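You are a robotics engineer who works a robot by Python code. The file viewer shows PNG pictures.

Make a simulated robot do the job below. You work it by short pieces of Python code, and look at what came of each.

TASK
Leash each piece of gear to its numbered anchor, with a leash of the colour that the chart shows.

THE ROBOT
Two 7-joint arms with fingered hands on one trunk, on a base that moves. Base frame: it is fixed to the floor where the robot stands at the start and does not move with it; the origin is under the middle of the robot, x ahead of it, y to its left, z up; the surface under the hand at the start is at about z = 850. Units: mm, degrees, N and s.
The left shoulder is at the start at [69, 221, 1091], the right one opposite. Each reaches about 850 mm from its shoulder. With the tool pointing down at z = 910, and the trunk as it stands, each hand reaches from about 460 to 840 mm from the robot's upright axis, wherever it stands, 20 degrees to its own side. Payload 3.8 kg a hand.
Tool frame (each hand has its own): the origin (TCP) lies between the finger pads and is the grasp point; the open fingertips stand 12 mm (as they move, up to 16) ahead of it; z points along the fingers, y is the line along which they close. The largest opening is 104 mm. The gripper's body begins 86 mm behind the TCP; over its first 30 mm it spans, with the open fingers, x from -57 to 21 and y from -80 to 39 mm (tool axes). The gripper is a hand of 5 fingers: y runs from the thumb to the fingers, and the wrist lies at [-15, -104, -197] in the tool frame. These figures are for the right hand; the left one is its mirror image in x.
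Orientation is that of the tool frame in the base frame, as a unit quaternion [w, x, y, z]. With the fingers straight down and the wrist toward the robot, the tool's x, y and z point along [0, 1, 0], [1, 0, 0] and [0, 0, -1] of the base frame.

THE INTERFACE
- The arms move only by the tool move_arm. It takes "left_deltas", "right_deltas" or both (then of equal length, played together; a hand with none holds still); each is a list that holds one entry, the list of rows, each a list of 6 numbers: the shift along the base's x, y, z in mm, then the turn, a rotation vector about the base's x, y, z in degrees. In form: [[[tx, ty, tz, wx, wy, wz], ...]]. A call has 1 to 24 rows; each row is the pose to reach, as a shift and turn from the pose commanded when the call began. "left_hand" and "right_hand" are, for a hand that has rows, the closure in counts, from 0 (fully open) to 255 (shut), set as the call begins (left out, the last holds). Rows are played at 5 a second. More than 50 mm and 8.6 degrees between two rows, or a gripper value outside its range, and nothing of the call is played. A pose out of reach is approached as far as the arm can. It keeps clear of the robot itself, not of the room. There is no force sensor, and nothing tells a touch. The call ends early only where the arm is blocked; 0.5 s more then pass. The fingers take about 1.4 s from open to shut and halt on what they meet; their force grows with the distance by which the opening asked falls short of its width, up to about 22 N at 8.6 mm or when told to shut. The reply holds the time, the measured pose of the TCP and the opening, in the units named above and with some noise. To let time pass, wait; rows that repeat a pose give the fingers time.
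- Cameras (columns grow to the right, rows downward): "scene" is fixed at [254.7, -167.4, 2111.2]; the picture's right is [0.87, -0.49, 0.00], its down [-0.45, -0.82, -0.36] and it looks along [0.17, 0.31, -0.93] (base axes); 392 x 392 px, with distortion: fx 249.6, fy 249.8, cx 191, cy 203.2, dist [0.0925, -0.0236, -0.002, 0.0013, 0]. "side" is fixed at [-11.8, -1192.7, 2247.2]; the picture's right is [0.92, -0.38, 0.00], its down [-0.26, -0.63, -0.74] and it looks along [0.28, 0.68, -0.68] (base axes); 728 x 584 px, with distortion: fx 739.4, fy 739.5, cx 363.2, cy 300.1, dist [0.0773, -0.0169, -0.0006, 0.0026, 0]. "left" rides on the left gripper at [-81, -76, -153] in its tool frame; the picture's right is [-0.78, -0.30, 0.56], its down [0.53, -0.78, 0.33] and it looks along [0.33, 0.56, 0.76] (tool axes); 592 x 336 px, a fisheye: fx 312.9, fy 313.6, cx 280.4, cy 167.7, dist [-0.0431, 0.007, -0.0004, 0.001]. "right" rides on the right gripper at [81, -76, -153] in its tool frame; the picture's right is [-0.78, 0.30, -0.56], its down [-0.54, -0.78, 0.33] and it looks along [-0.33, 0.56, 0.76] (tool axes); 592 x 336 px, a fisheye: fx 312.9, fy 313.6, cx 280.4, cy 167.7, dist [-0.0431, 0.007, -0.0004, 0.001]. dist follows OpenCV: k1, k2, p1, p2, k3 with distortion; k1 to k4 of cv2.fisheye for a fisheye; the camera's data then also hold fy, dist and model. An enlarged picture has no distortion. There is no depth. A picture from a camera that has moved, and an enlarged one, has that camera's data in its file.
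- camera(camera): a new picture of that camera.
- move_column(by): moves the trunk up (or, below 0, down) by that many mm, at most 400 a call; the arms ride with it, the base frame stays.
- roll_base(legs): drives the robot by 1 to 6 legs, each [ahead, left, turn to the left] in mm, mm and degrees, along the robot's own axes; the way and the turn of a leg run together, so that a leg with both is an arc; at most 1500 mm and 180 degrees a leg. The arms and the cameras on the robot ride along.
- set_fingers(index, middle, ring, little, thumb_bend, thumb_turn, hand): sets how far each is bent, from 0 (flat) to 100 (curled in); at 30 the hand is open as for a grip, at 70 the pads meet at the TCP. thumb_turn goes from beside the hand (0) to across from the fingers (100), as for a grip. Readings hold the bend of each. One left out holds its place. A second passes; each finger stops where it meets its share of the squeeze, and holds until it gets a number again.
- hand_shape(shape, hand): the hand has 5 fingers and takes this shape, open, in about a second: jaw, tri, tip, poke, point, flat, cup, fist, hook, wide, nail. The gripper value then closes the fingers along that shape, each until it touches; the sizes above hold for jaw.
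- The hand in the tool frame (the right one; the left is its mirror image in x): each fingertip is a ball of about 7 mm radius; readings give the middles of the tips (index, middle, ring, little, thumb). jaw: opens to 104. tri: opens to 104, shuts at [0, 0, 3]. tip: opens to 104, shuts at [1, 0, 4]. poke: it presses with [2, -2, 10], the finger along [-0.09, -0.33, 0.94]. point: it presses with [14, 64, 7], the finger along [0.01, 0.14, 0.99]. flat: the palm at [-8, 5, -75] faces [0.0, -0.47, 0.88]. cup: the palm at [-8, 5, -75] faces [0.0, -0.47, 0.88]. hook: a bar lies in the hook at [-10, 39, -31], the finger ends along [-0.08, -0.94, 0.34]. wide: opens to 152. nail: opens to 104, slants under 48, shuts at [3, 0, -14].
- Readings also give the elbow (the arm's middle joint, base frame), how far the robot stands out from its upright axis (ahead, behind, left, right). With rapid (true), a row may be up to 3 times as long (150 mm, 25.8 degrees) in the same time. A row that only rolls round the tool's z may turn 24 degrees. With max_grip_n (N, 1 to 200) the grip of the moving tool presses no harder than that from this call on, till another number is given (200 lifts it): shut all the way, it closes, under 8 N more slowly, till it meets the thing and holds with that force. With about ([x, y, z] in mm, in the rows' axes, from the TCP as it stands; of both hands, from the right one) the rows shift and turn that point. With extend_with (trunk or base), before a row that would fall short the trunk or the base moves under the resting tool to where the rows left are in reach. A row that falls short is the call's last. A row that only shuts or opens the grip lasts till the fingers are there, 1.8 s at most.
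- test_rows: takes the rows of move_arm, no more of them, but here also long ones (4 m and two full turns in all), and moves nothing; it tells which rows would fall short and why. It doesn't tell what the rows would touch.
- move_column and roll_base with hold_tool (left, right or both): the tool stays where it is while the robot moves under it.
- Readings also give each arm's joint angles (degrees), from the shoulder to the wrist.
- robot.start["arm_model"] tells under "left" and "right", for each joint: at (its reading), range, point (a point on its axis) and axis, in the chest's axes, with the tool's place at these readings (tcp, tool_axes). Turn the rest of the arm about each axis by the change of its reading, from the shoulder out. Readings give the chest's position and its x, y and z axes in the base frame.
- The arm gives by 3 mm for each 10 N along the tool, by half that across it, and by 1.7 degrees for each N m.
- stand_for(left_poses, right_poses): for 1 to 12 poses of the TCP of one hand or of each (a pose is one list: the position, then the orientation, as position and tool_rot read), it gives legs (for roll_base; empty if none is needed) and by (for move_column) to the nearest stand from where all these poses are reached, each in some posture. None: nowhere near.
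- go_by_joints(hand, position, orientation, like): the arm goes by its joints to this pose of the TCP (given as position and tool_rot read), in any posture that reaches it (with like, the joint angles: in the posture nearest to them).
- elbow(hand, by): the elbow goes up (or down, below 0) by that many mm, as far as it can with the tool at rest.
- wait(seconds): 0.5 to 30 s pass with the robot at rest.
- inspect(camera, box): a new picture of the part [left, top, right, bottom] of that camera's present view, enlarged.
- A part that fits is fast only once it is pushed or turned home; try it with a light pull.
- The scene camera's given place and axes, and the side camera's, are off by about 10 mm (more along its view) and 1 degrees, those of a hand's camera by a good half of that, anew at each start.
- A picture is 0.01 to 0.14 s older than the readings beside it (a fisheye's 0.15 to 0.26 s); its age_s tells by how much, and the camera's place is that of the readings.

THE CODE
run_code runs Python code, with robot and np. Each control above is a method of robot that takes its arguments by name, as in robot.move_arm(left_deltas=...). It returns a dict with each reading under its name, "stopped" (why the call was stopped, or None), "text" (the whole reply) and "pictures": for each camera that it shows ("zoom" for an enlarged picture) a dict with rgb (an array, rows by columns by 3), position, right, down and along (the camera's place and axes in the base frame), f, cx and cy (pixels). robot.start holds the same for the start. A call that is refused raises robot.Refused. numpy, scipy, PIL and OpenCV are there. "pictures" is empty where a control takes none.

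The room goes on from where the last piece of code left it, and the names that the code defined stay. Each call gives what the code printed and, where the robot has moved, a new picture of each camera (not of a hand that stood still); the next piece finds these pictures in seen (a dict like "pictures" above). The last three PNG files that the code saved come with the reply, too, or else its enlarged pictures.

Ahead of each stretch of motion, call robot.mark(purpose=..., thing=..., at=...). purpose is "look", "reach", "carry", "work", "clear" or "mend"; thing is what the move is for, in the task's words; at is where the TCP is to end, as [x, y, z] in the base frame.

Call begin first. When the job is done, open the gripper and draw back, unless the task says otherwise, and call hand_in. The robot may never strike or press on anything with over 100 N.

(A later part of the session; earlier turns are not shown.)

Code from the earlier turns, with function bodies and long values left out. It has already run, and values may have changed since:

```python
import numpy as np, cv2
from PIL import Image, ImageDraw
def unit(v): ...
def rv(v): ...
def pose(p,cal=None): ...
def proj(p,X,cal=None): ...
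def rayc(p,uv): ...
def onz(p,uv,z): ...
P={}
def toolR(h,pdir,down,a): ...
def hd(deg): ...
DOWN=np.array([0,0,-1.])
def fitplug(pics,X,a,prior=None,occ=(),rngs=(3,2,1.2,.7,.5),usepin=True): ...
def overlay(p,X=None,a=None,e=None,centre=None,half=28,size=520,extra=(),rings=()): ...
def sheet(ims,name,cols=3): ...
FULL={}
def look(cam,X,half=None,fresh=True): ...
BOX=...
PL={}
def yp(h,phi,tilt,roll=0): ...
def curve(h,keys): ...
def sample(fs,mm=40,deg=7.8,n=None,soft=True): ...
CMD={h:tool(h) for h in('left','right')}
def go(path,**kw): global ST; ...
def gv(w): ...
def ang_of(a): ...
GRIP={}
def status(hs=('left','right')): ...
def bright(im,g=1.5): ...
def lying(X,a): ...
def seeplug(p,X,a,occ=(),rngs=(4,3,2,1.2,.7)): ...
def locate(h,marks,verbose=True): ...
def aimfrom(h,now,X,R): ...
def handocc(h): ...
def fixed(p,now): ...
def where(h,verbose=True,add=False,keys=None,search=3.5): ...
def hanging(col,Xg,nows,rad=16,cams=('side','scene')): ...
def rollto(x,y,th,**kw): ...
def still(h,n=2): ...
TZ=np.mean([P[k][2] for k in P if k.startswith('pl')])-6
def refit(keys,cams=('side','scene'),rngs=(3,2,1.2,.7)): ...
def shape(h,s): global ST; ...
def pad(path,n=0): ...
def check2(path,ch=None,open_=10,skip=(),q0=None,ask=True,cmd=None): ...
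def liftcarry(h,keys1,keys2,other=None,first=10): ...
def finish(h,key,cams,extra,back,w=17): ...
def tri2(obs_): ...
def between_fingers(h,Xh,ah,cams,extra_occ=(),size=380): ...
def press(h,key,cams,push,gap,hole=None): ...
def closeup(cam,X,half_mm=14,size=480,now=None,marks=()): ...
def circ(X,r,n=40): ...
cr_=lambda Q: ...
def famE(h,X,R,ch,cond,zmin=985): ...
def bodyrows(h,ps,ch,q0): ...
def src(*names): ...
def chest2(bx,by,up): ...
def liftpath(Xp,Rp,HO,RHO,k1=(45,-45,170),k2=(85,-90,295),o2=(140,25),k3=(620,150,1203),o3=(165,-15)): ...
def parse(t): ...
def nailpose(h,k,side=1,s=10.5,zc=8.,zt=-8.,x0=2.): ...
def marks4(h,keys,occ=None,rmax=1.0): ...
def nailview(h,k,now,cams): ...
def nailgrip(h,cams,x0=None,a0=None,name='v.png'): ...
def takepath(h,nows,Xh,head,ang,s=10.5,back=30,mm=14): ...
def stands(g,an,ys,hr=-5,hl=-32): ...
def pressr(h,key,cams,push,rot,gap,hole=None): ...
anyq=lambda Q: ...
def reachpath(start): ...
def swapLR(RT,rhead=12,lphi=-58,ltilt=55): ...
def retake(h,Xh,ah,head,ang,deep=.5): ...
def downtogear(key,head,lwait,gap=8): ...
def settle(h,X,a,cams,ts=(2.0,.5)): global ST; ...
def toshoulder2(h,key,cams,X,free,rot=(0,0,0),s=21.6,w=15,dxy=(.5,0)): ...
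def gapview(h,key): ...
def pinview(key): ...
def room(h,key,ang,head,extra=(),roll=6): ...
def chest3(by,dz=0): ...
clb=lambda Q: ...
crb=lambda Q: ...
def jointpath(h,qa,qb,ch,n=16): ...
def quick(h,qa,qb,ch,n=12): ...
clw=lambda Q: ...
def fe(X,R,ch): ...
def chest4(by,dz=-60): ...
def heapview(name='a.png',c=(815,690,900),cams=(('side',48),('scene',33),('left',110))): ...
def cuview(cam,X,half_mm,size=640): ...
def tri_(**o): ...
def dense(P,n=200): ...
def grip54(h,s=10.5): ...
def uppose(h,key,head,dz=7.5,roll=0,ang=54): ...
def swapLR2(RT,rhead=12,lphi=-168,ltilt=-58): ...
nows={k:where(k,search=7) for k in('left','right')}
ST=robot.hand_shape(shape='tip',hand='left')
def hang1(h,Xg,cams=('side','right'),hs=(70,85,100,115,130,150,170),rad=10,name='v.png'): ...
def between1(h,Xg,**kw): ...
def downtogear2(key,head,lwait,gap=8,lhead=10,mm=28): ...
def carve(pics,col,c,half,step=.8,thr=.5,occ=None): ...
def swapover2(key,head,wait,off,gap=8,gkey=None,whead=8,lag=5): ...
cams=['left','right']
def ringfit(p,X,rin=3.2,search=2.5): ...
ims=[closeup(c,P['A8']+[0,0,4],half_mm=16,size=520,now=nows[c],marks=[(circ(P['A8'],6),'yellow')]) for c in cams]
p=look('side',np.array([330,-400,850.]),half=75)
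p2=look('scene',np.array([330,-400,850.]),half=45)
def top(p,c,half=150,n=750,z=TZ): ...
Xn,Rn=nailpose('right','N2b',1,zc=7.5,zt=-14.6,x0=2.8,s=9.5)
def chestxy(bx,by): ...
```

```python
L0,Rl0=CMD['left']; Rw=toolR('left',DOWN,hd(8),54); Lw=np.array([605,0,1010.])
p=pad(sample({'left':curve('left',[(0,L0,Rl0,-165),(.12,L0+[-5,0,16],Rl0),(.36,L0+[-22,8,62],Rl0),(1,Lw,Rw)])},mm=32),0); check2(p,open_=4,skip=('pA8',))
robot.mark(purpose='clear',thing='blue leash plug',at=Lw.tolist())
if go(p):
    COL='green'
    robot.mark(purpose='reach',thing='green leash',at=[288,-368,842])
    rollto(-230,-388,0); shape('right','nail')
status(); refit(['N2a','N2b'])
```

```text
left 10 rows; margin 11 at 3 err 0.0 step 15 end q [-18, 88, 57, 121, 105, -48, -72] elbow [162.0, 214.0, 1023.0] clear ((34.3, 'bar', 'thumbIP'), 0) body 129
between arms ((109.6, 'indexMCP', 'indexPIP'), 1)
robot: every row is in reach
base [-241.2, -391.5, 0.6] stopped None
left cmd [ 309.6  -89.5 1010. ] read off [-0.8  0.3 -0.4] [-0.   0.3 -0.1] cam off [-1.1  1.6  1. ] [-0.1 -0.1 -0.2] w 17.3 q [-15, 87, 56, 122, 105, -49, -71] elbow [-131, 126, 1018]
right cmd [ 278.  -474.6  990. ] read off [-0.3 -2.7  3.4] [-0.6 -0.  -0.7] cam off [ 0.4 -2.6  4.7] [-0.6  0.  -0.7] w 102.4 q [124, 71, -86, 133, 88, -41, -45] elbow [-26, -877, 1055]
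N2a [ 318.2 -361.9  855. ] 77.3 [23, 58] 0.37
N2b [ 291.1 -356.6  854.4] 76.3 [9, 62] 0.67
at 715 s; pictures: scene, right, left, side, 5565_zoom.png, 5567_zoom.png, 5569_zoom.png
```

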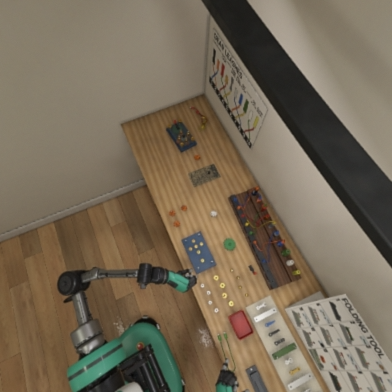

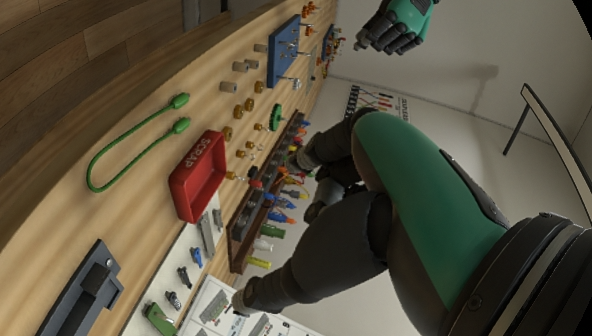

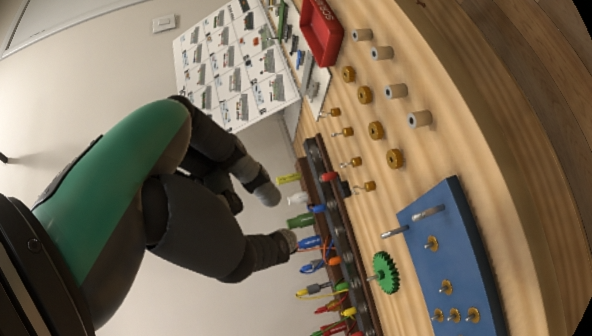

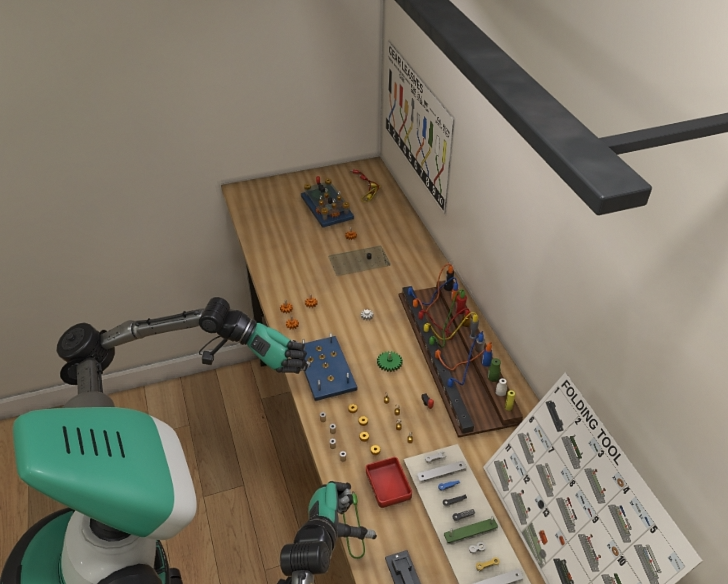

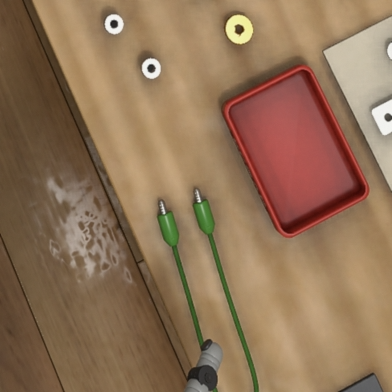

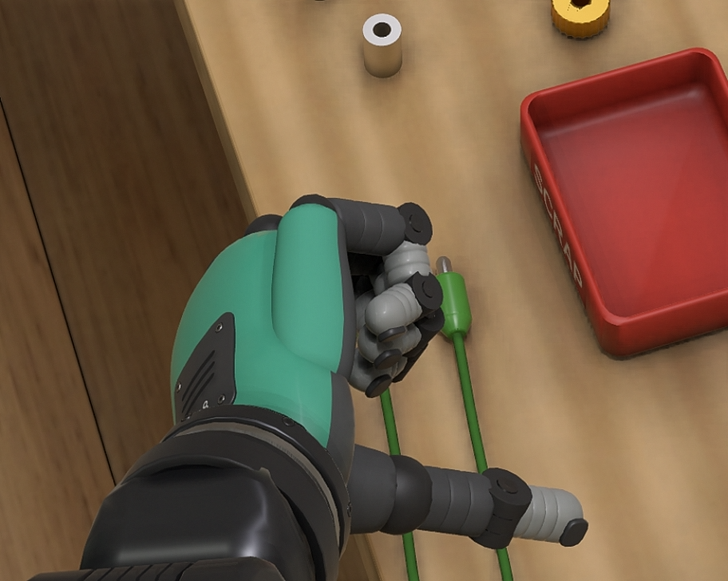

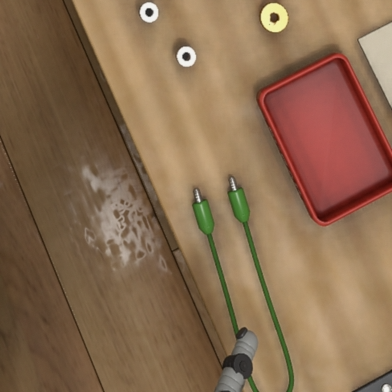

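```python
PL['N2b']=(np.array([291.0,-355.9,854.9]),hd(77.3)); PL['N2a']=(np.array([318.2,-361.9,854.9]),hd(77.4))
Xn,Rn=nailpose('right','N2b',1,zc=7.5,zt=-14.6,x0=2.8,s=9.5); an=PL['N2b'][1]
pre=Xn+an*33+[0,0,26]; off=np.array([0,-1.,3.]); X0=CMD['right'][0]
p=pad(sample({'right':curve('right',[(0,*CMD['right'],188),(.55,np.array([292,-392,950.]),(118,-16)),(.82,pre-off+[0,-10,34],(82,-2)),(1,pre-off,Rn)])},mm=34),2); check2(p,open_=14)
go(p,right_hand=gv(24)); status(('right',))
now=marks4('right',['N2a','N2b']); nailview('right','N2b',now,['right','side','scene'])
```

```text
right 20 rows; margin 11 at 0 err 0.0 step 13 end q [122, 14, -97, 101, 66, -91, 100] elbow [140.0, -651.0, 1087.0] clear ((23.0, 'tray', 'indexm'), 17) body 88
between arms ((76.2, 'indexMCP', 'cam'), 17)
robot: every row is in reach
right cmd [ 295.6 -334.7  864.8] read off [ 0.4 -3.   2.9] [0.1 1.  0.2] cam off [ 0.4 -0.2  5.8] [0.1 0.8 0.1] w 24.0 q [123, 15, -97, 101, 68, -91, 100] elbow [137, -658, 1088]
right located: off command [-2.5 -1.8  3.8] [0.12 0.88 0.08] | camera place moved by [-2.82 -1.58 -1.95  0.    0.1  -0.  ] | marks 1 [0.51]
[[1.9, 18.8, -13.6], [2.4, -19.9, -15.6]] 24.0 height [33.  35.6] along [-21.3 -21.7] across [ 16.8 -21.9]
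at 720 s; pictures: scene, right, side, v.png
```

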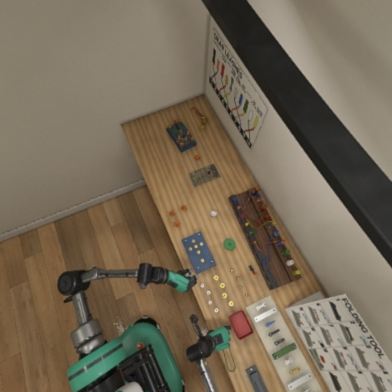

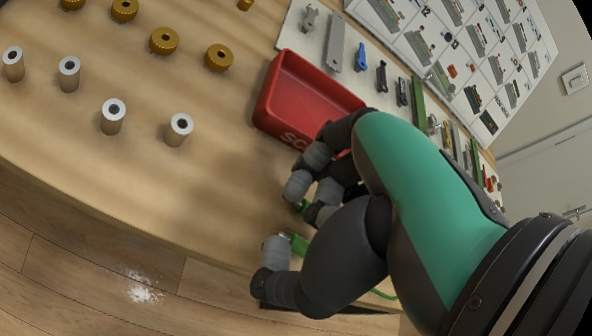

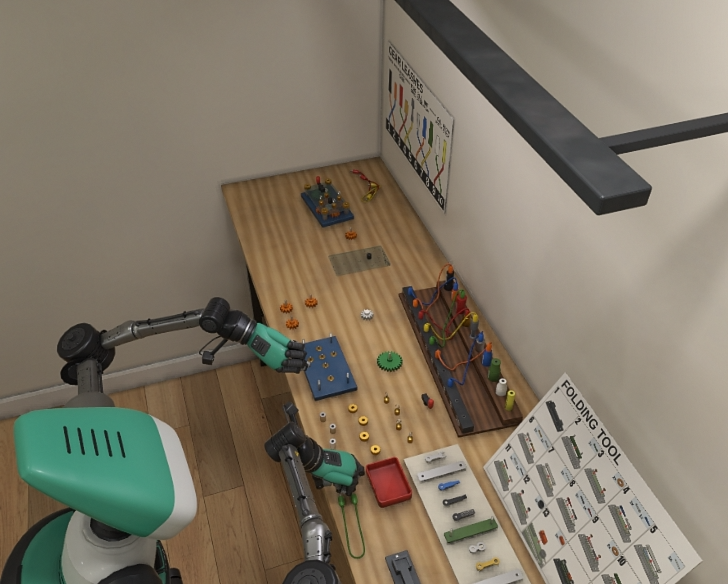

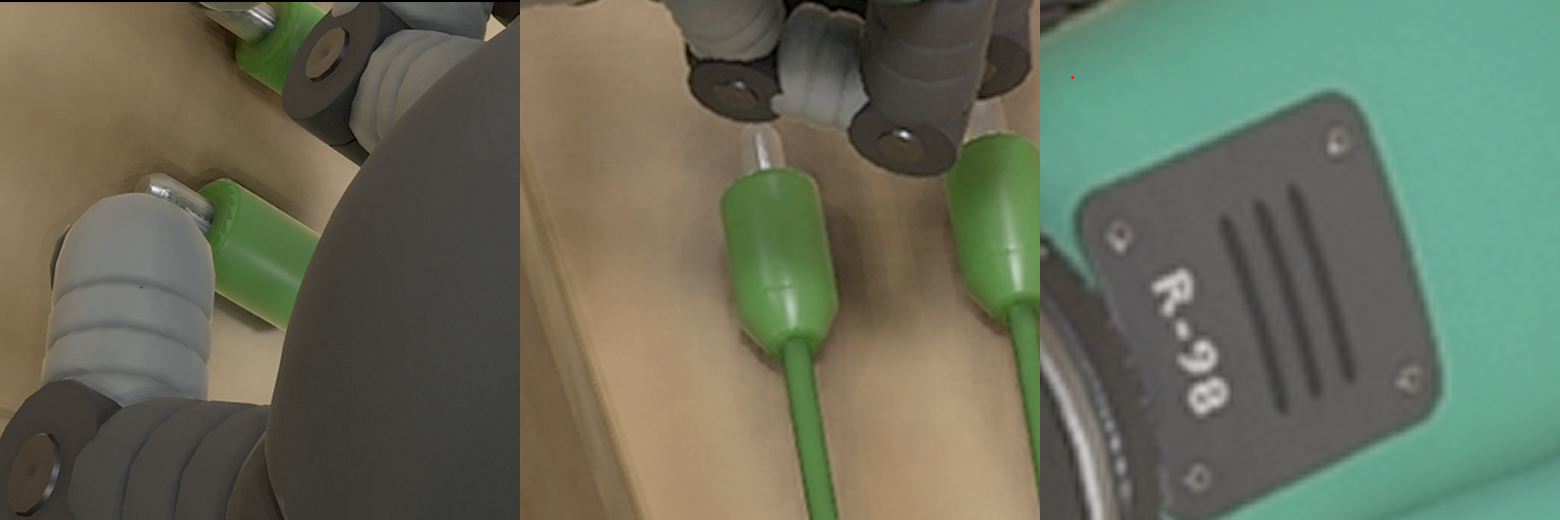

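```python
code='''
def holemark(X0,rin,cams=('side','scene'),search=5):
    X=np.array(X0,float); ps=[look(c,X) for c in cams]
    for it in range(2):
        A=np.zeros((3,3));b=np.zeros(3);rs=[]
        for p in ps:
            uv,r,s=ringfit(p,X,rin=rin,search=search if it==0 else 1.5); C,R=pose(p); d=unit(R@rayc(p,uv)); M=np.eye(3)-np.outer(d,d); A+=M;b+=M@C; rs.append((C,d,r,s))
        X=np.linalg.solve(A,b)
    return X,[(round(float(np.linalg.norm(np.cross(X-C,d))),2),round(float(r),1),round(float(s))) for C,d,r,s in rs]
'''
open('lib36.py','w').write(code); exec(code)
FULL['right']=dict(robot.camera(camera='right')['pictures']['right'],cam='right'); p=FULL['right']
LM={}
for k,uv,z in(('s1',(181,124),867),('s2',(113,109),867),('n1',(219,53),860),('n2',(163,38),860)):
    X0=onz(p,np.array(uv,float),z); X,inf=holemark(X0,2.8,search=6); print(k,X0.round(1),X.round(1),inf); LM[k]=X
ims=[]
for c in('side','scene','right'):
    q=look(c,np.array([350,-250,865.]),half=dict(side=48,scene=33,right=110)[c]); im=bright(Image.fromarray(q['rgb'])); d=ImageDraw.Draw(im)
    for X in LM.values():
        for u,v in proj(q,circ(X,2.8)): d.point([u,v],fill='red')
    ims.append(im)
sheet(ims,'a.png',3)
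```

```text
s1 [ 338.7 -262.2  867. ] [ 336.9 -265.2  871.8] [(2.46, 3.0, 2), (2.46, 1.9, 9)]
s2 [ 330.1 -220.4  867. ] [ 324.6 -223.1  869.1] [(0.1, 3.3, 20), (0.1, 3.1, 17)]
n1 [ 413.8 -270.7  860. ] [ 407.4 -273.9  859.2] [(0.34, 3.1, 11), (0.34, 3.6, 15)]
n2 [ 403.1 -226.9  860. ] [ 399. -230.  859.] [(0.41, 3.0, 10), (0.41, 3.6, 15)]
at 720 s; pictures: none, as the robot has not moved
```

```python
del LM['s1']
code='''
def marks5(h,keys,lm,search=6):
    ms=[]
    for k in keys:
        p=look(h,PL[k][0]-6*PL[k][1])
        if p is None: continue
        m,info=seeplug(p,*PL[k],occ=handocc(h),rngs=(5,4,3,2,1.2,.7))
        if info['n'][0]>=25 and info['rms']<1.0: ms.append(m)
    for k,X in lm.items():
        p=look(h,X)
        if p is None: continue
        uv,r,s=ringfit(p,X,rin=3.1,search=search)
        if s>6 and 2.6<r<3.8: ms.append((X,p,uv,.4))
    return locate(h,ms)
'''
open('lib37.py','w').write(code); exec(code)
now=marks5('right',['N2b'],LM); nailview('right','N2b',now,['right','side'])
```

```text
right located: off command [-2.6 -2.   3.2] [0.07 0.98 0.15] | camera place moved by [-2.93 -1.79 -2.6  -0.05  0.2   0.07] | marks 3 [0.33 0.12 0.58]
[[1.9, 18.8, -13.6], [2.4, -19.9, -15.6]] 24.0 height [32.3 35. ] along [-21.1 -21.5] across [ 16.7 -21.9]
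at 720 s; pictures: v.png
```

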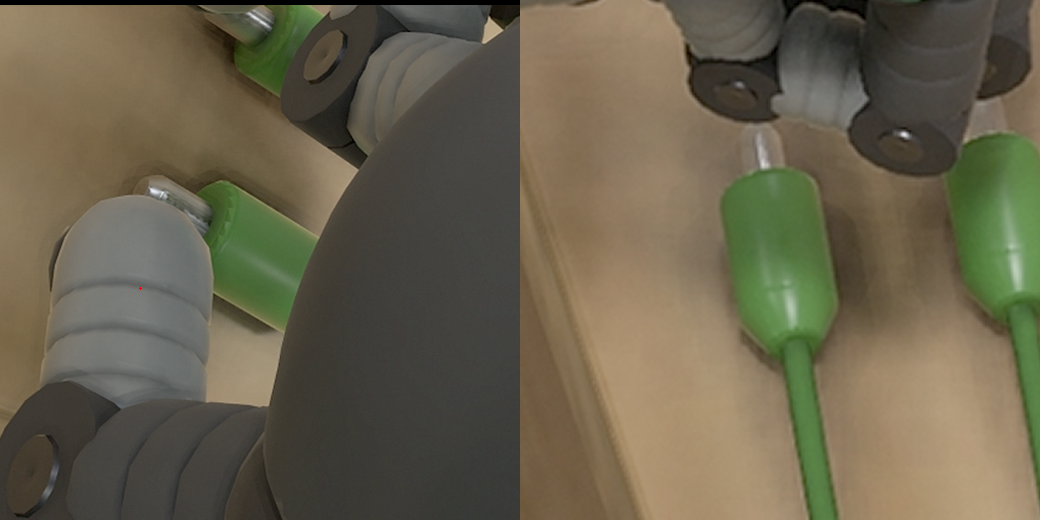

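```python
Rt=rv(an*-0.8)@Rn; t=np.array(ST['right_fingertips'])[[0,4]]; Xp,_=PL['N2b']
m=Xp-9.5*an; m[2]=TZ+7.8; Xt=m-Rt@t.mean(0); print('tip heights',((Xt+t@Rt.T)[:,2]-TZ).round(1))
Xc,Rc=aimfrom('right',now,Xt,Rt)
f_=curve('right',[(0,*CMD['right'],77),(.36,Xc+an*30+[0,0,3.5],Rc),(.52,Xc+an*22+[0,0,.2],Rc),(1,Xc,Rc)])
p=pad(sample({'right':f_},mm=7),2); check2(p,open_=12,skip=('table',))
go(p)
now=marks5('right',[],LM); nailview('right','N2b',now,['right','side'])
```

```text
tip heights [7.1 8.5]
right 11 rows; margin 25 at 0 err 0.0 step 1 end q [122, 20, -101, 108, 63, -89, 104] elbow [135.0, -679.0, 1081.0] clear ((13.1, 'tray', 'indexPIP'), 3) body 142
between arms ((76.6, 'indexMCP', 'cam'), 0)
robot: every row is in reach
right located: off command [-1.1 -0.9  3.1] [0.11 1.16 0.15] | camera place moved by [-1.6   0.11 -1.63 -0.05  0.2   0.07] | marks 3 [0.53 0.46 0.33]
[[1.9, 18.8, -13.6], [1.5, -20.9, -15.2]] 24.7 height [6.9 8.1] along [8.3 8.7] across [ 20.6 -19.1]
at 722 s; pictures: scene, right, side, v.png
```

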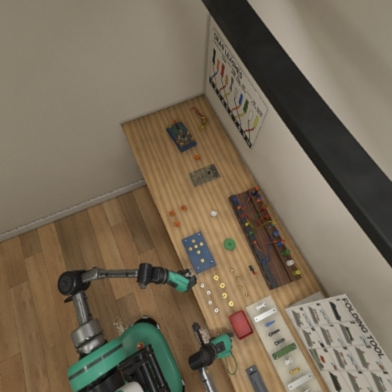

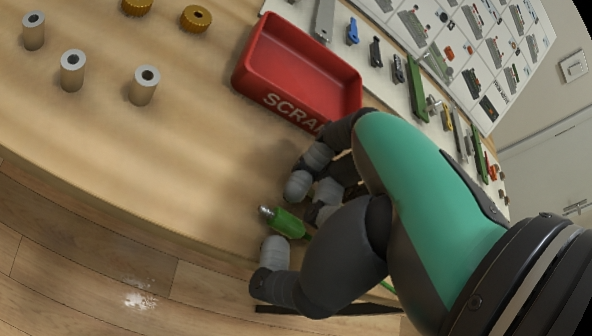

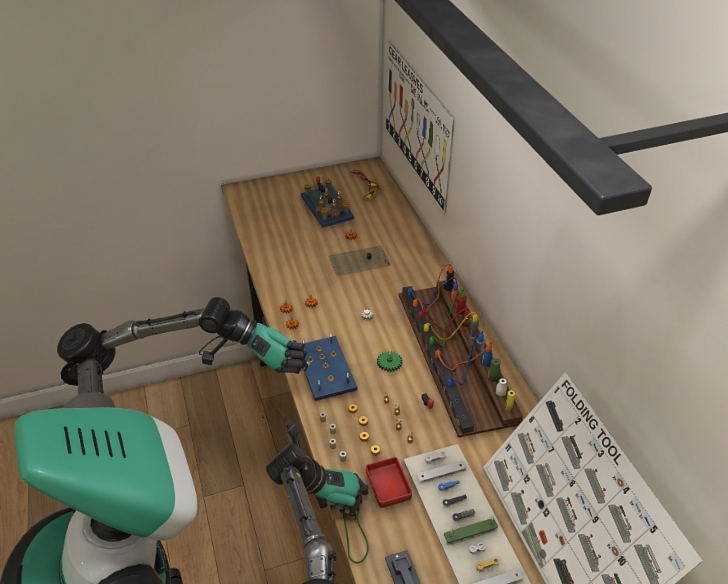

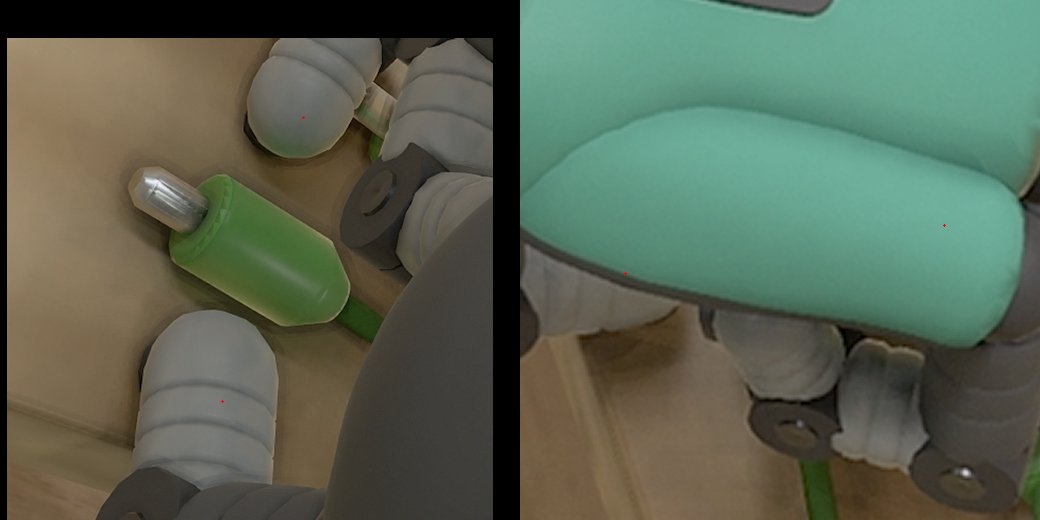

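```python
p=fixed(look('right',PL['N2b'][0]-6*an),now); X,a,info=fitplug([p],*PL['N2b'],prior=lying,rngs=(3,2,1.2,.7)); print(X.round(1),ang_of(a),info['n'],round(info['rms'],2))
tw=now[0]+np.array(ST['right_fingertips'])[[0,4]]@now[1].T; al=((X-tw)@a); ac=((tw-X)@np.cross(a,[0,0,1])); print(al.round(1),ac.round(1))
if 6.5<al.mean()<12 and abs(ac.mean())<2.5:
    GRIP['right']=((X-now[0])@now[1],a@now[1])
    go({'right':still('right',1)},right_hand=255,max_grip_n=5.5)
    print(ST['right_fingertips'][::4],ST['right_grip_width'])
    X,a=nailgrip('right',['right'])
```

```text
[ 291.5 -355.5  854.9] 78.7 [60] 0.81
[9.3 8.7] [ 19.9 -19.8]
[[3.0, 10.0, -13.8], [2.8, -15.8, -15.2]] 10.1
nail grip: s 11.3 axis off the tips [-0.3 -0.7 -2.7] dir [ 0.99 -0.06 -0.1 ] [50] 0.83 apart 25.8
at 723 s; pictures: scene, right, side, v.png
```

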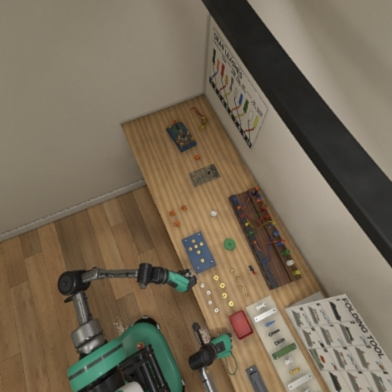

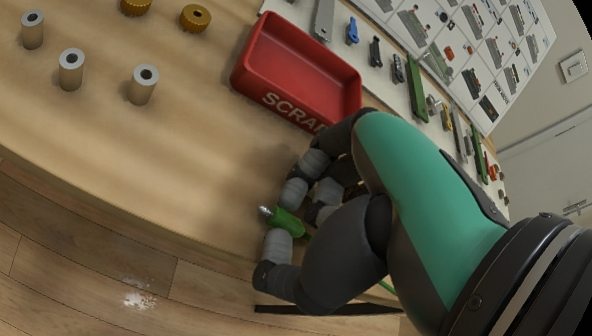

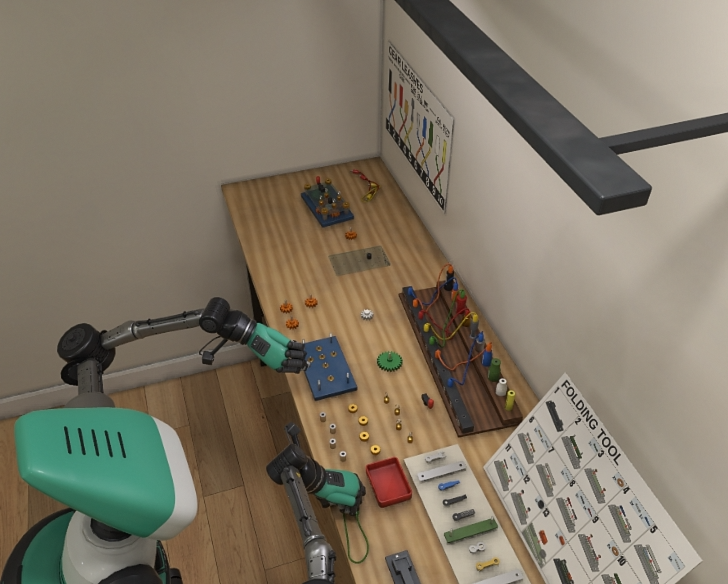

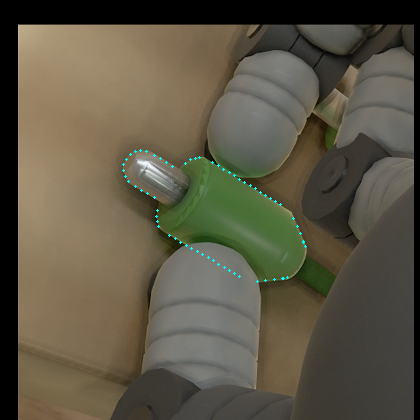

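```python
robot.mark(purpose='carry',thing='green leash',at=[340,-350,1230])
X0,R0=CMD['right']; go({'right':[(X0+[0,0,.5],R0),(X0+[0,0,1.],R0),(X0+[0,0,1.],R0)]})
print(ST['right_fingertips'][::4],ST['right_grip_width']); X,a=nailgrip('right',['right'])
```

```text
[[3.9, 8.8, -14.4], [3.2, -12.5, -14.3]] 7.0
nail grip: s 9.9 axis off the tips [-0.4 -0.8 -2.1] dir [ 0.99 -0.11 -0.13] [48] 0.99 apart 21.3
at 724 s; pictures: scene, right, side, v.png
```

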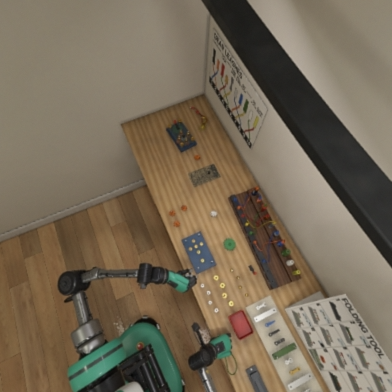

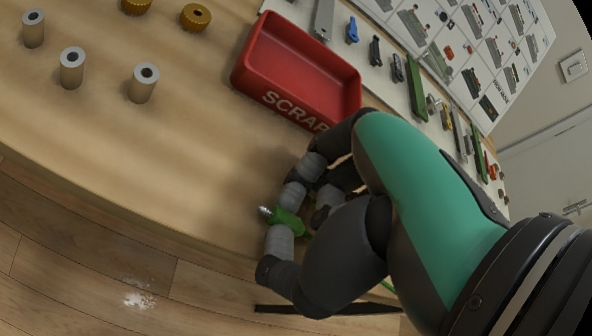

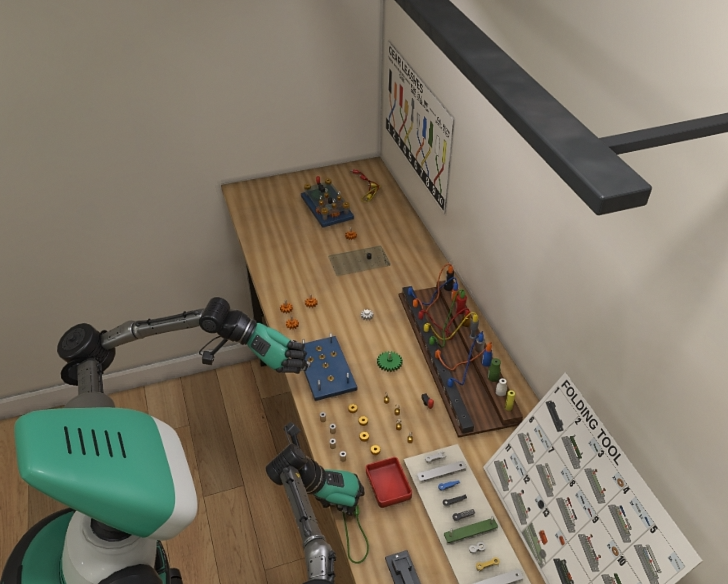

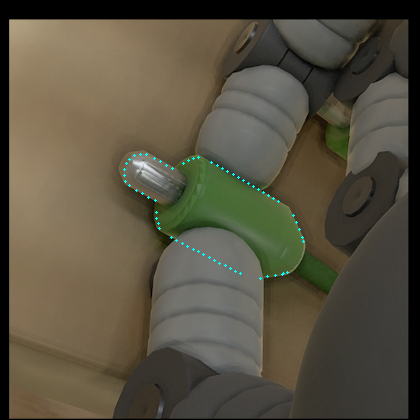

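```python
X0,R0=CMD['right']; go({'right':[(X0+[0,0,z],R0) for z in(4,12,20,28,30)]})
print(ST['right_fingertips'][::4],ST['right_grip_width']); X,a=nailgrip('right',['right','side'])
X1=CMD['right'][0]; b=ST['robot x, y, heading']; Xe=np.array([b[0]+590,b[1]+140,1230.])
k1=[(0,*CMD['right'],77),(.3,np.array([296,-376,935.]),(86,-3)),(.72,np.array([306,-384,1055.]),(120,-19)),(1,np.array([312,-385,1135.]),(148,-32))]
k2=[(.45,np.array([322,-352,1200.]),(172,-43)),(1,Xe,(188,-48))]
pa,pb=liftcarry('right',k1,k2)
```

```text
[[3.9, 8.8, -14.4], [3.2, -12.5, -14.3]] 7.0
nail grip: s 11.4 axis off the tips [-0.7 -1.3 -2.6] dir [ 0.97 -0.13 -0.21] [44, 7] 0.97 apart 21.3
13 14
right 27 rows; margin 24 at 1 err 0.0 step 10 end q [138, 5, -67, 61, 95, -69, -49] elbow [105.0, -608.0, 1177.0] clear ((33.0, 'tray', 'indexm'), 0) body 63
between arms ((108.3, 'indexMCP', 'cam'), 0)
robot: every row is in reach
at 726 s; pictures: scene, right, side, v.png
```

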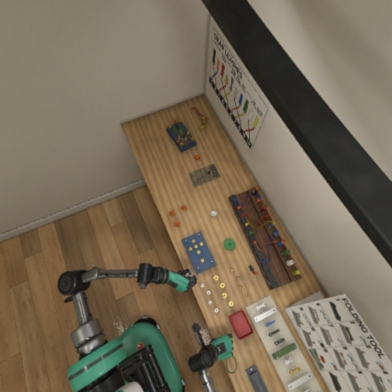

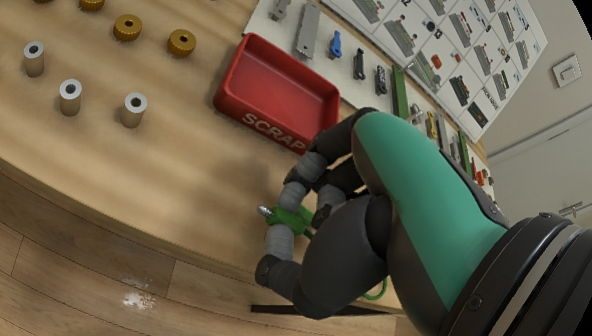

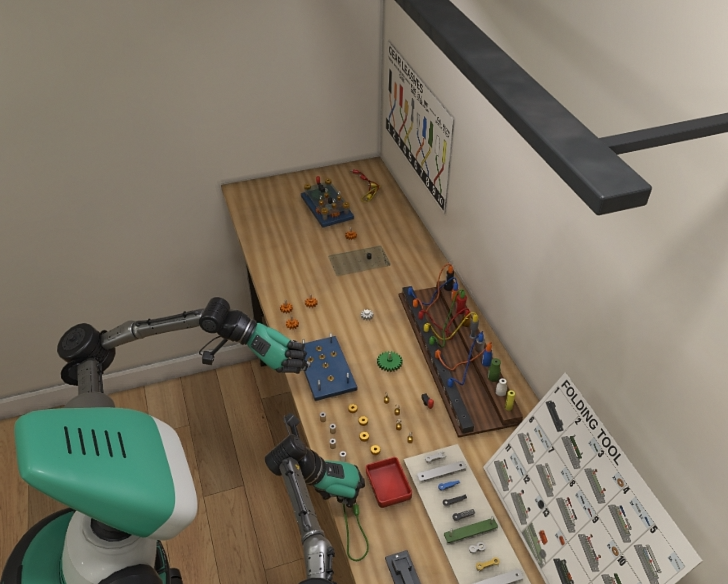

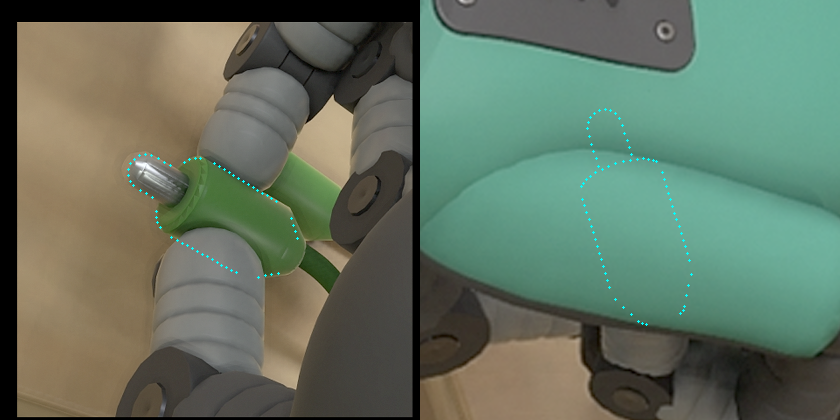

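```python
GRIP['right']=(np.array([12.9,-2.2,-15.8]),unit([.995,-.07,-.05]))
ok=go({'right':pa['right']+pb['right']}); print(ST['right_grip_width'])
p=look('side',CMD['right'][0]+[0,0,-130],half=110); bright(Image.fromarray(p['rgb'])).save('a.png')
```

```text
6.8
at 732 s; pictures: scene, right, side, a.png
```

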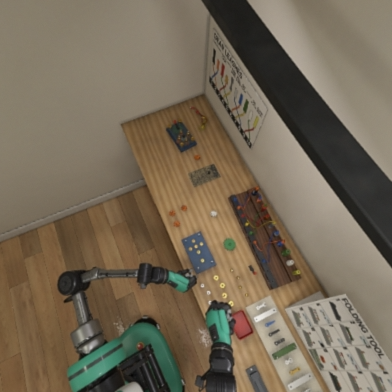

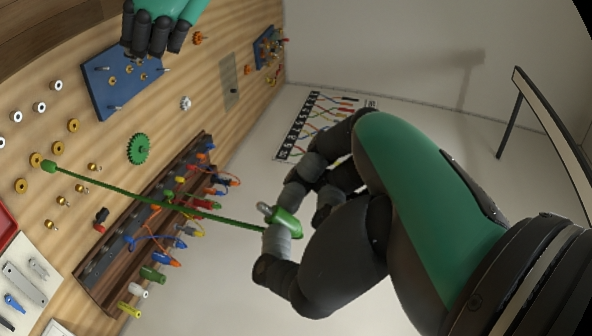

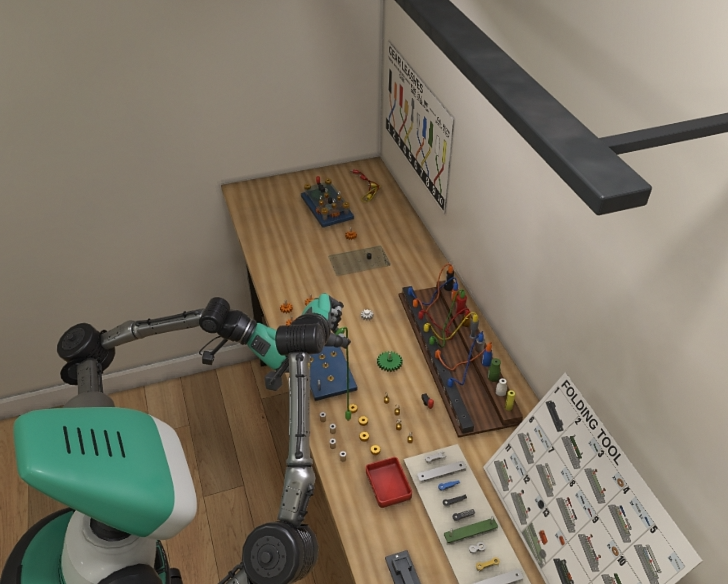

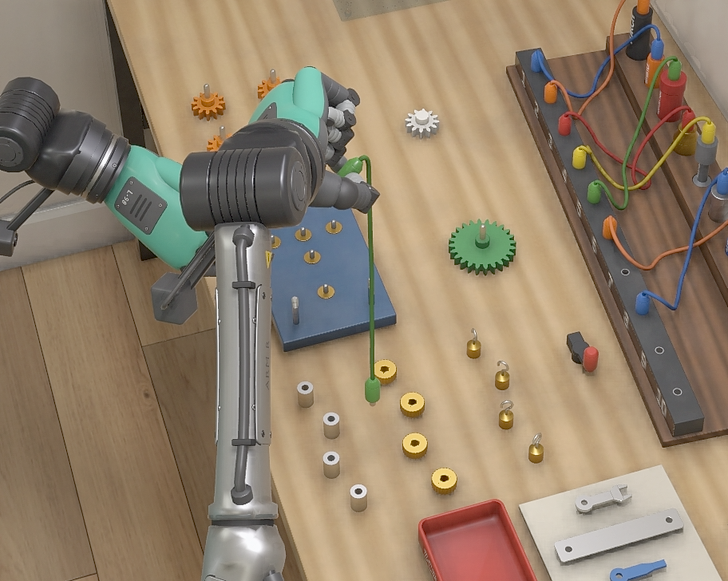

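```python
rollto(33,-400,0); status()
nows={k:where(k,search=7) for k in('left','right')}
Xh,ah,pics=hanging('green',nows['right'][0]+[8,-3,-250],nows,rad=24); print(nows['right'][0].round(1))
sheet([bright(overlay(p,Xh,ah,half=40,size=420)) for p in pics],'v.png',4)
```

```text
base [37.1, -401.7, 0.2] stopped None
left cmd [ 589.8 -103.6 1010. ] read off [-2.2 -0.9  1.2] [-0.1  0.1 -0.3] cam off [-3.4  1.5 -0.6] [-0.1  0.  -0.2] w 17.3 q [-15, 87, 55, 122, 105, -49, -71] elbow [151, 114, 1017]
right cmd [ 628.1 -265.8 1230. ] read off [-3.5  0.   2.8] [-0.7 -0.  -0.7] cam off [-0.5 -3.2  2.1] [-0.7  0.  -0.8] w 6.2 q [138, 5, -67, 60, 94, -70, -48] elbow [376, -619, 1177]
left located: off command [-2.8  1.9 -1.1] [-0.09  0.08 -0.29] | camera place moved by [ 0.88  0.21 -0.54 -0.01  0.08 -0.05] | marks 6 [0.13 0.11 0.12 0.15 0.06 0.21]
right located: off command [-2.5 -1.   2.5] [-0.64 -0.1  -0.76] | camera place moved by [-0.06  0.37 -0.71 -0.15 -0.05 -0.04] | marks 5 [0.06 0.15 0.1  0.06 0.04]
hanging [ 631.2 -265.4  982.4] [-0.017  0.006 -1.   ] score 0.74 ['side', 'scene', 'left', 'right'] [27, 43, 67, 51] 0.56 [0.04 0.04 0.04 0.1  0.04]
[ 625.6 -266.9 1232.5]
at 736 s; pictures: scene, right, left, side, v.png
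```

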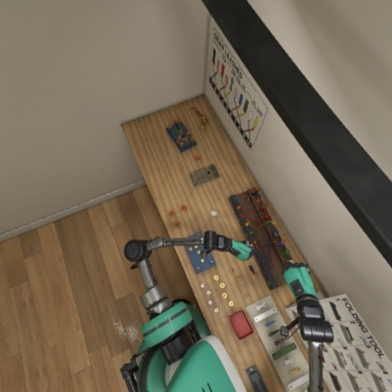

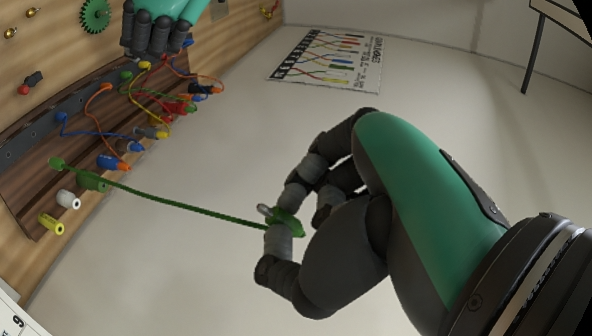

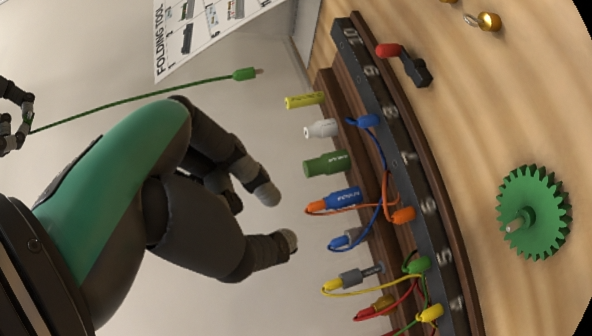

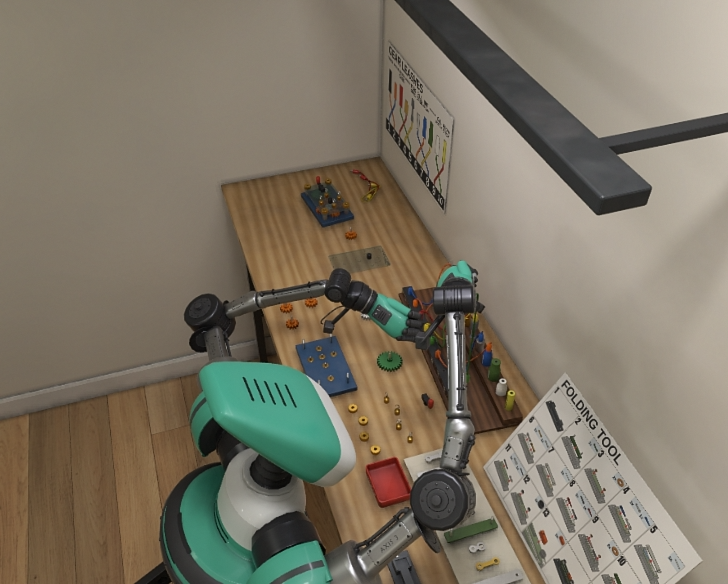

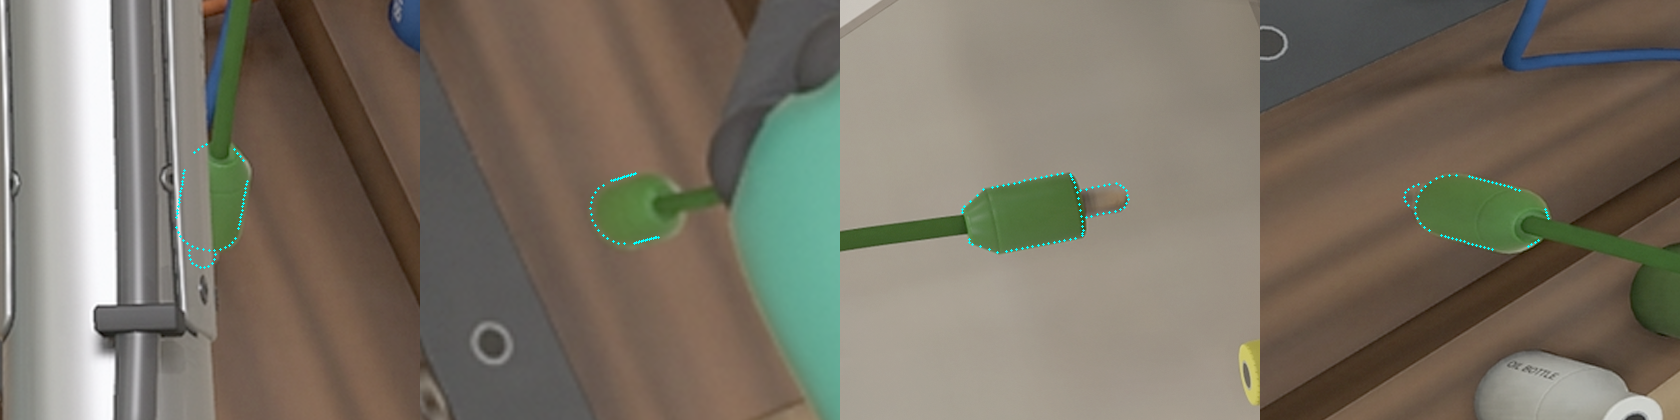

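```python
Xc,Rc=takepath('left',nows,Xh,8,54)['left'][-1]
p=pad(sample({'left':curve('left',[(0,*CMD['left'],-172),(.7,Xc+[-48,34,3],Rc),(1,Xc-hd(8)*22,Rc)])},mm=26),1); check2(p,open_=15)
robot.mark(purpose='reach',thing='lower plug of the green leash',at=Xc.round(0).tolist())
go(p,left_hand=gv(27))
nows={k:where(k,search=5,verbose=False) for k in('left','right')}
Xh3,ah3,pics=hanging('green',Xh,nows,rad=14); print(nows['left'][0].round(1),nows['right'][0].round(1))
sheet([bright(overlay(p,Xh3,ah3,half=40,size=420)) for p in pics],'v.png',4)
```

```text
left 9 rows; margin 13 at 5 err 0.0 step 8 end q [-21, 117, 55, 127, 77, -32, -24] elbow [239.0, 69.0, 1128.0] clear ((111.7, 'pA8', 'thumbIP'), 7) body 131
between arms ((125.6, 'wrist', 'indexMCP'), 7)
robot: every row is in reach
hanging [ 629.9 -266.6  982.5] [ 0.037 -0.017 -0.999] score 0.43 ['side', 'scene', 'left', 'right'] [5, 43, 62, 0] 0.44 [0.11 0.04 0.04 0.17 0.08]
[ 609.  -269.9  996.9] [ 625.  -267.8 1232.9]
at 738 s; pictures: scene, left, side, v.png
```

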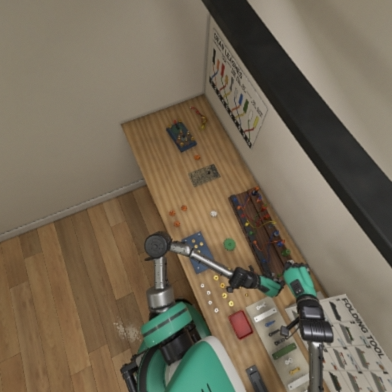

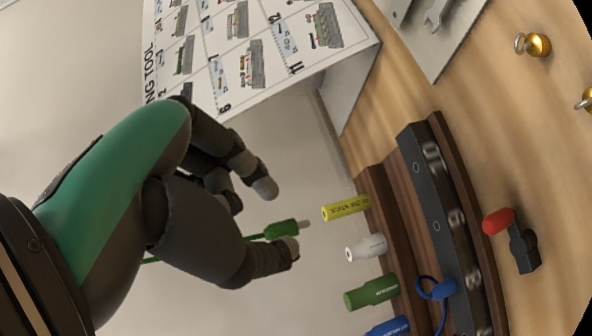

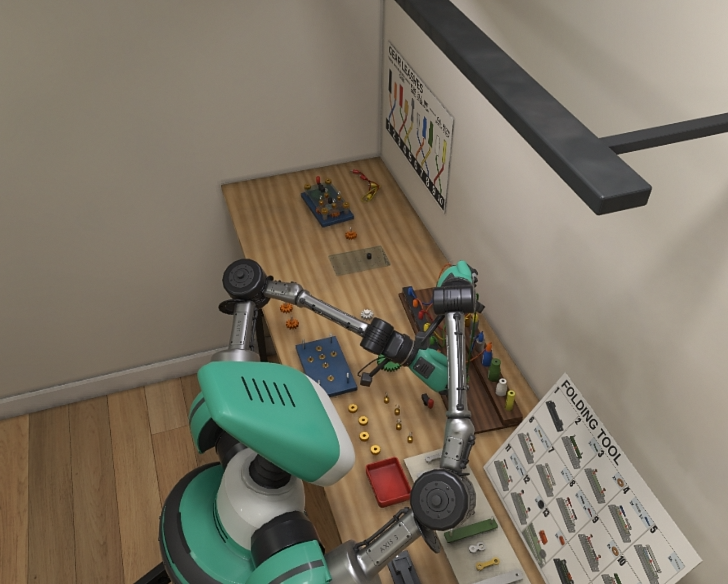

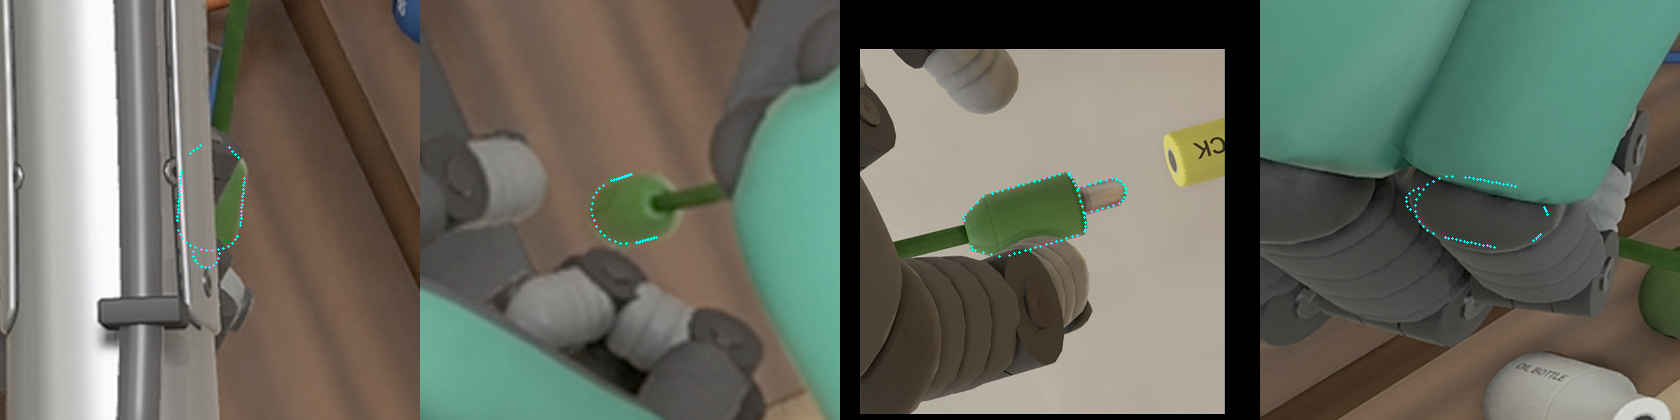

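```python
Xm=np.array([630.0,-266.3,982.5])
retake('left',Xm,DOWN,8,54,deep=-1.2)
nows={k:where(k,search=4,verbose=False) for k in('left','right')}
X,a,d,s=between_fingers('left',Xm,ah3,['scene','left'])
X1,a1,d1,s1=between1('left',X,rad=4,name='a.png')
```

```text
[ 627.1 -265.4  983.3] [ 0.073 -0.043 -0.996] [0, 74] 0.47 s 7.7 delta 0.3 side 2.3 base [ 0.7 -2.2  0.1] angle 50.1 3.0
own camera [ 626.8 -265.3  983.3] [ 0.078 -0.045 -0.996] [76] 0.42 [0.83 0.27 0.14] [-0.14]
cord [ 628.2 -266.3  983.3] [-0.008  0.005 -1.   ] {'right': 4, 'side': 7} 0.99
cord-plug [ 2.3 -1.6  0. ] | [ 628.3 -265.7  983.1] s 8.0 delta 1.4 side 2.7 base [ 1.9 -2.5  0.3] angle 49.9 3.2
at 740 s; pictures: scene, left, side, v.png, a.png
```

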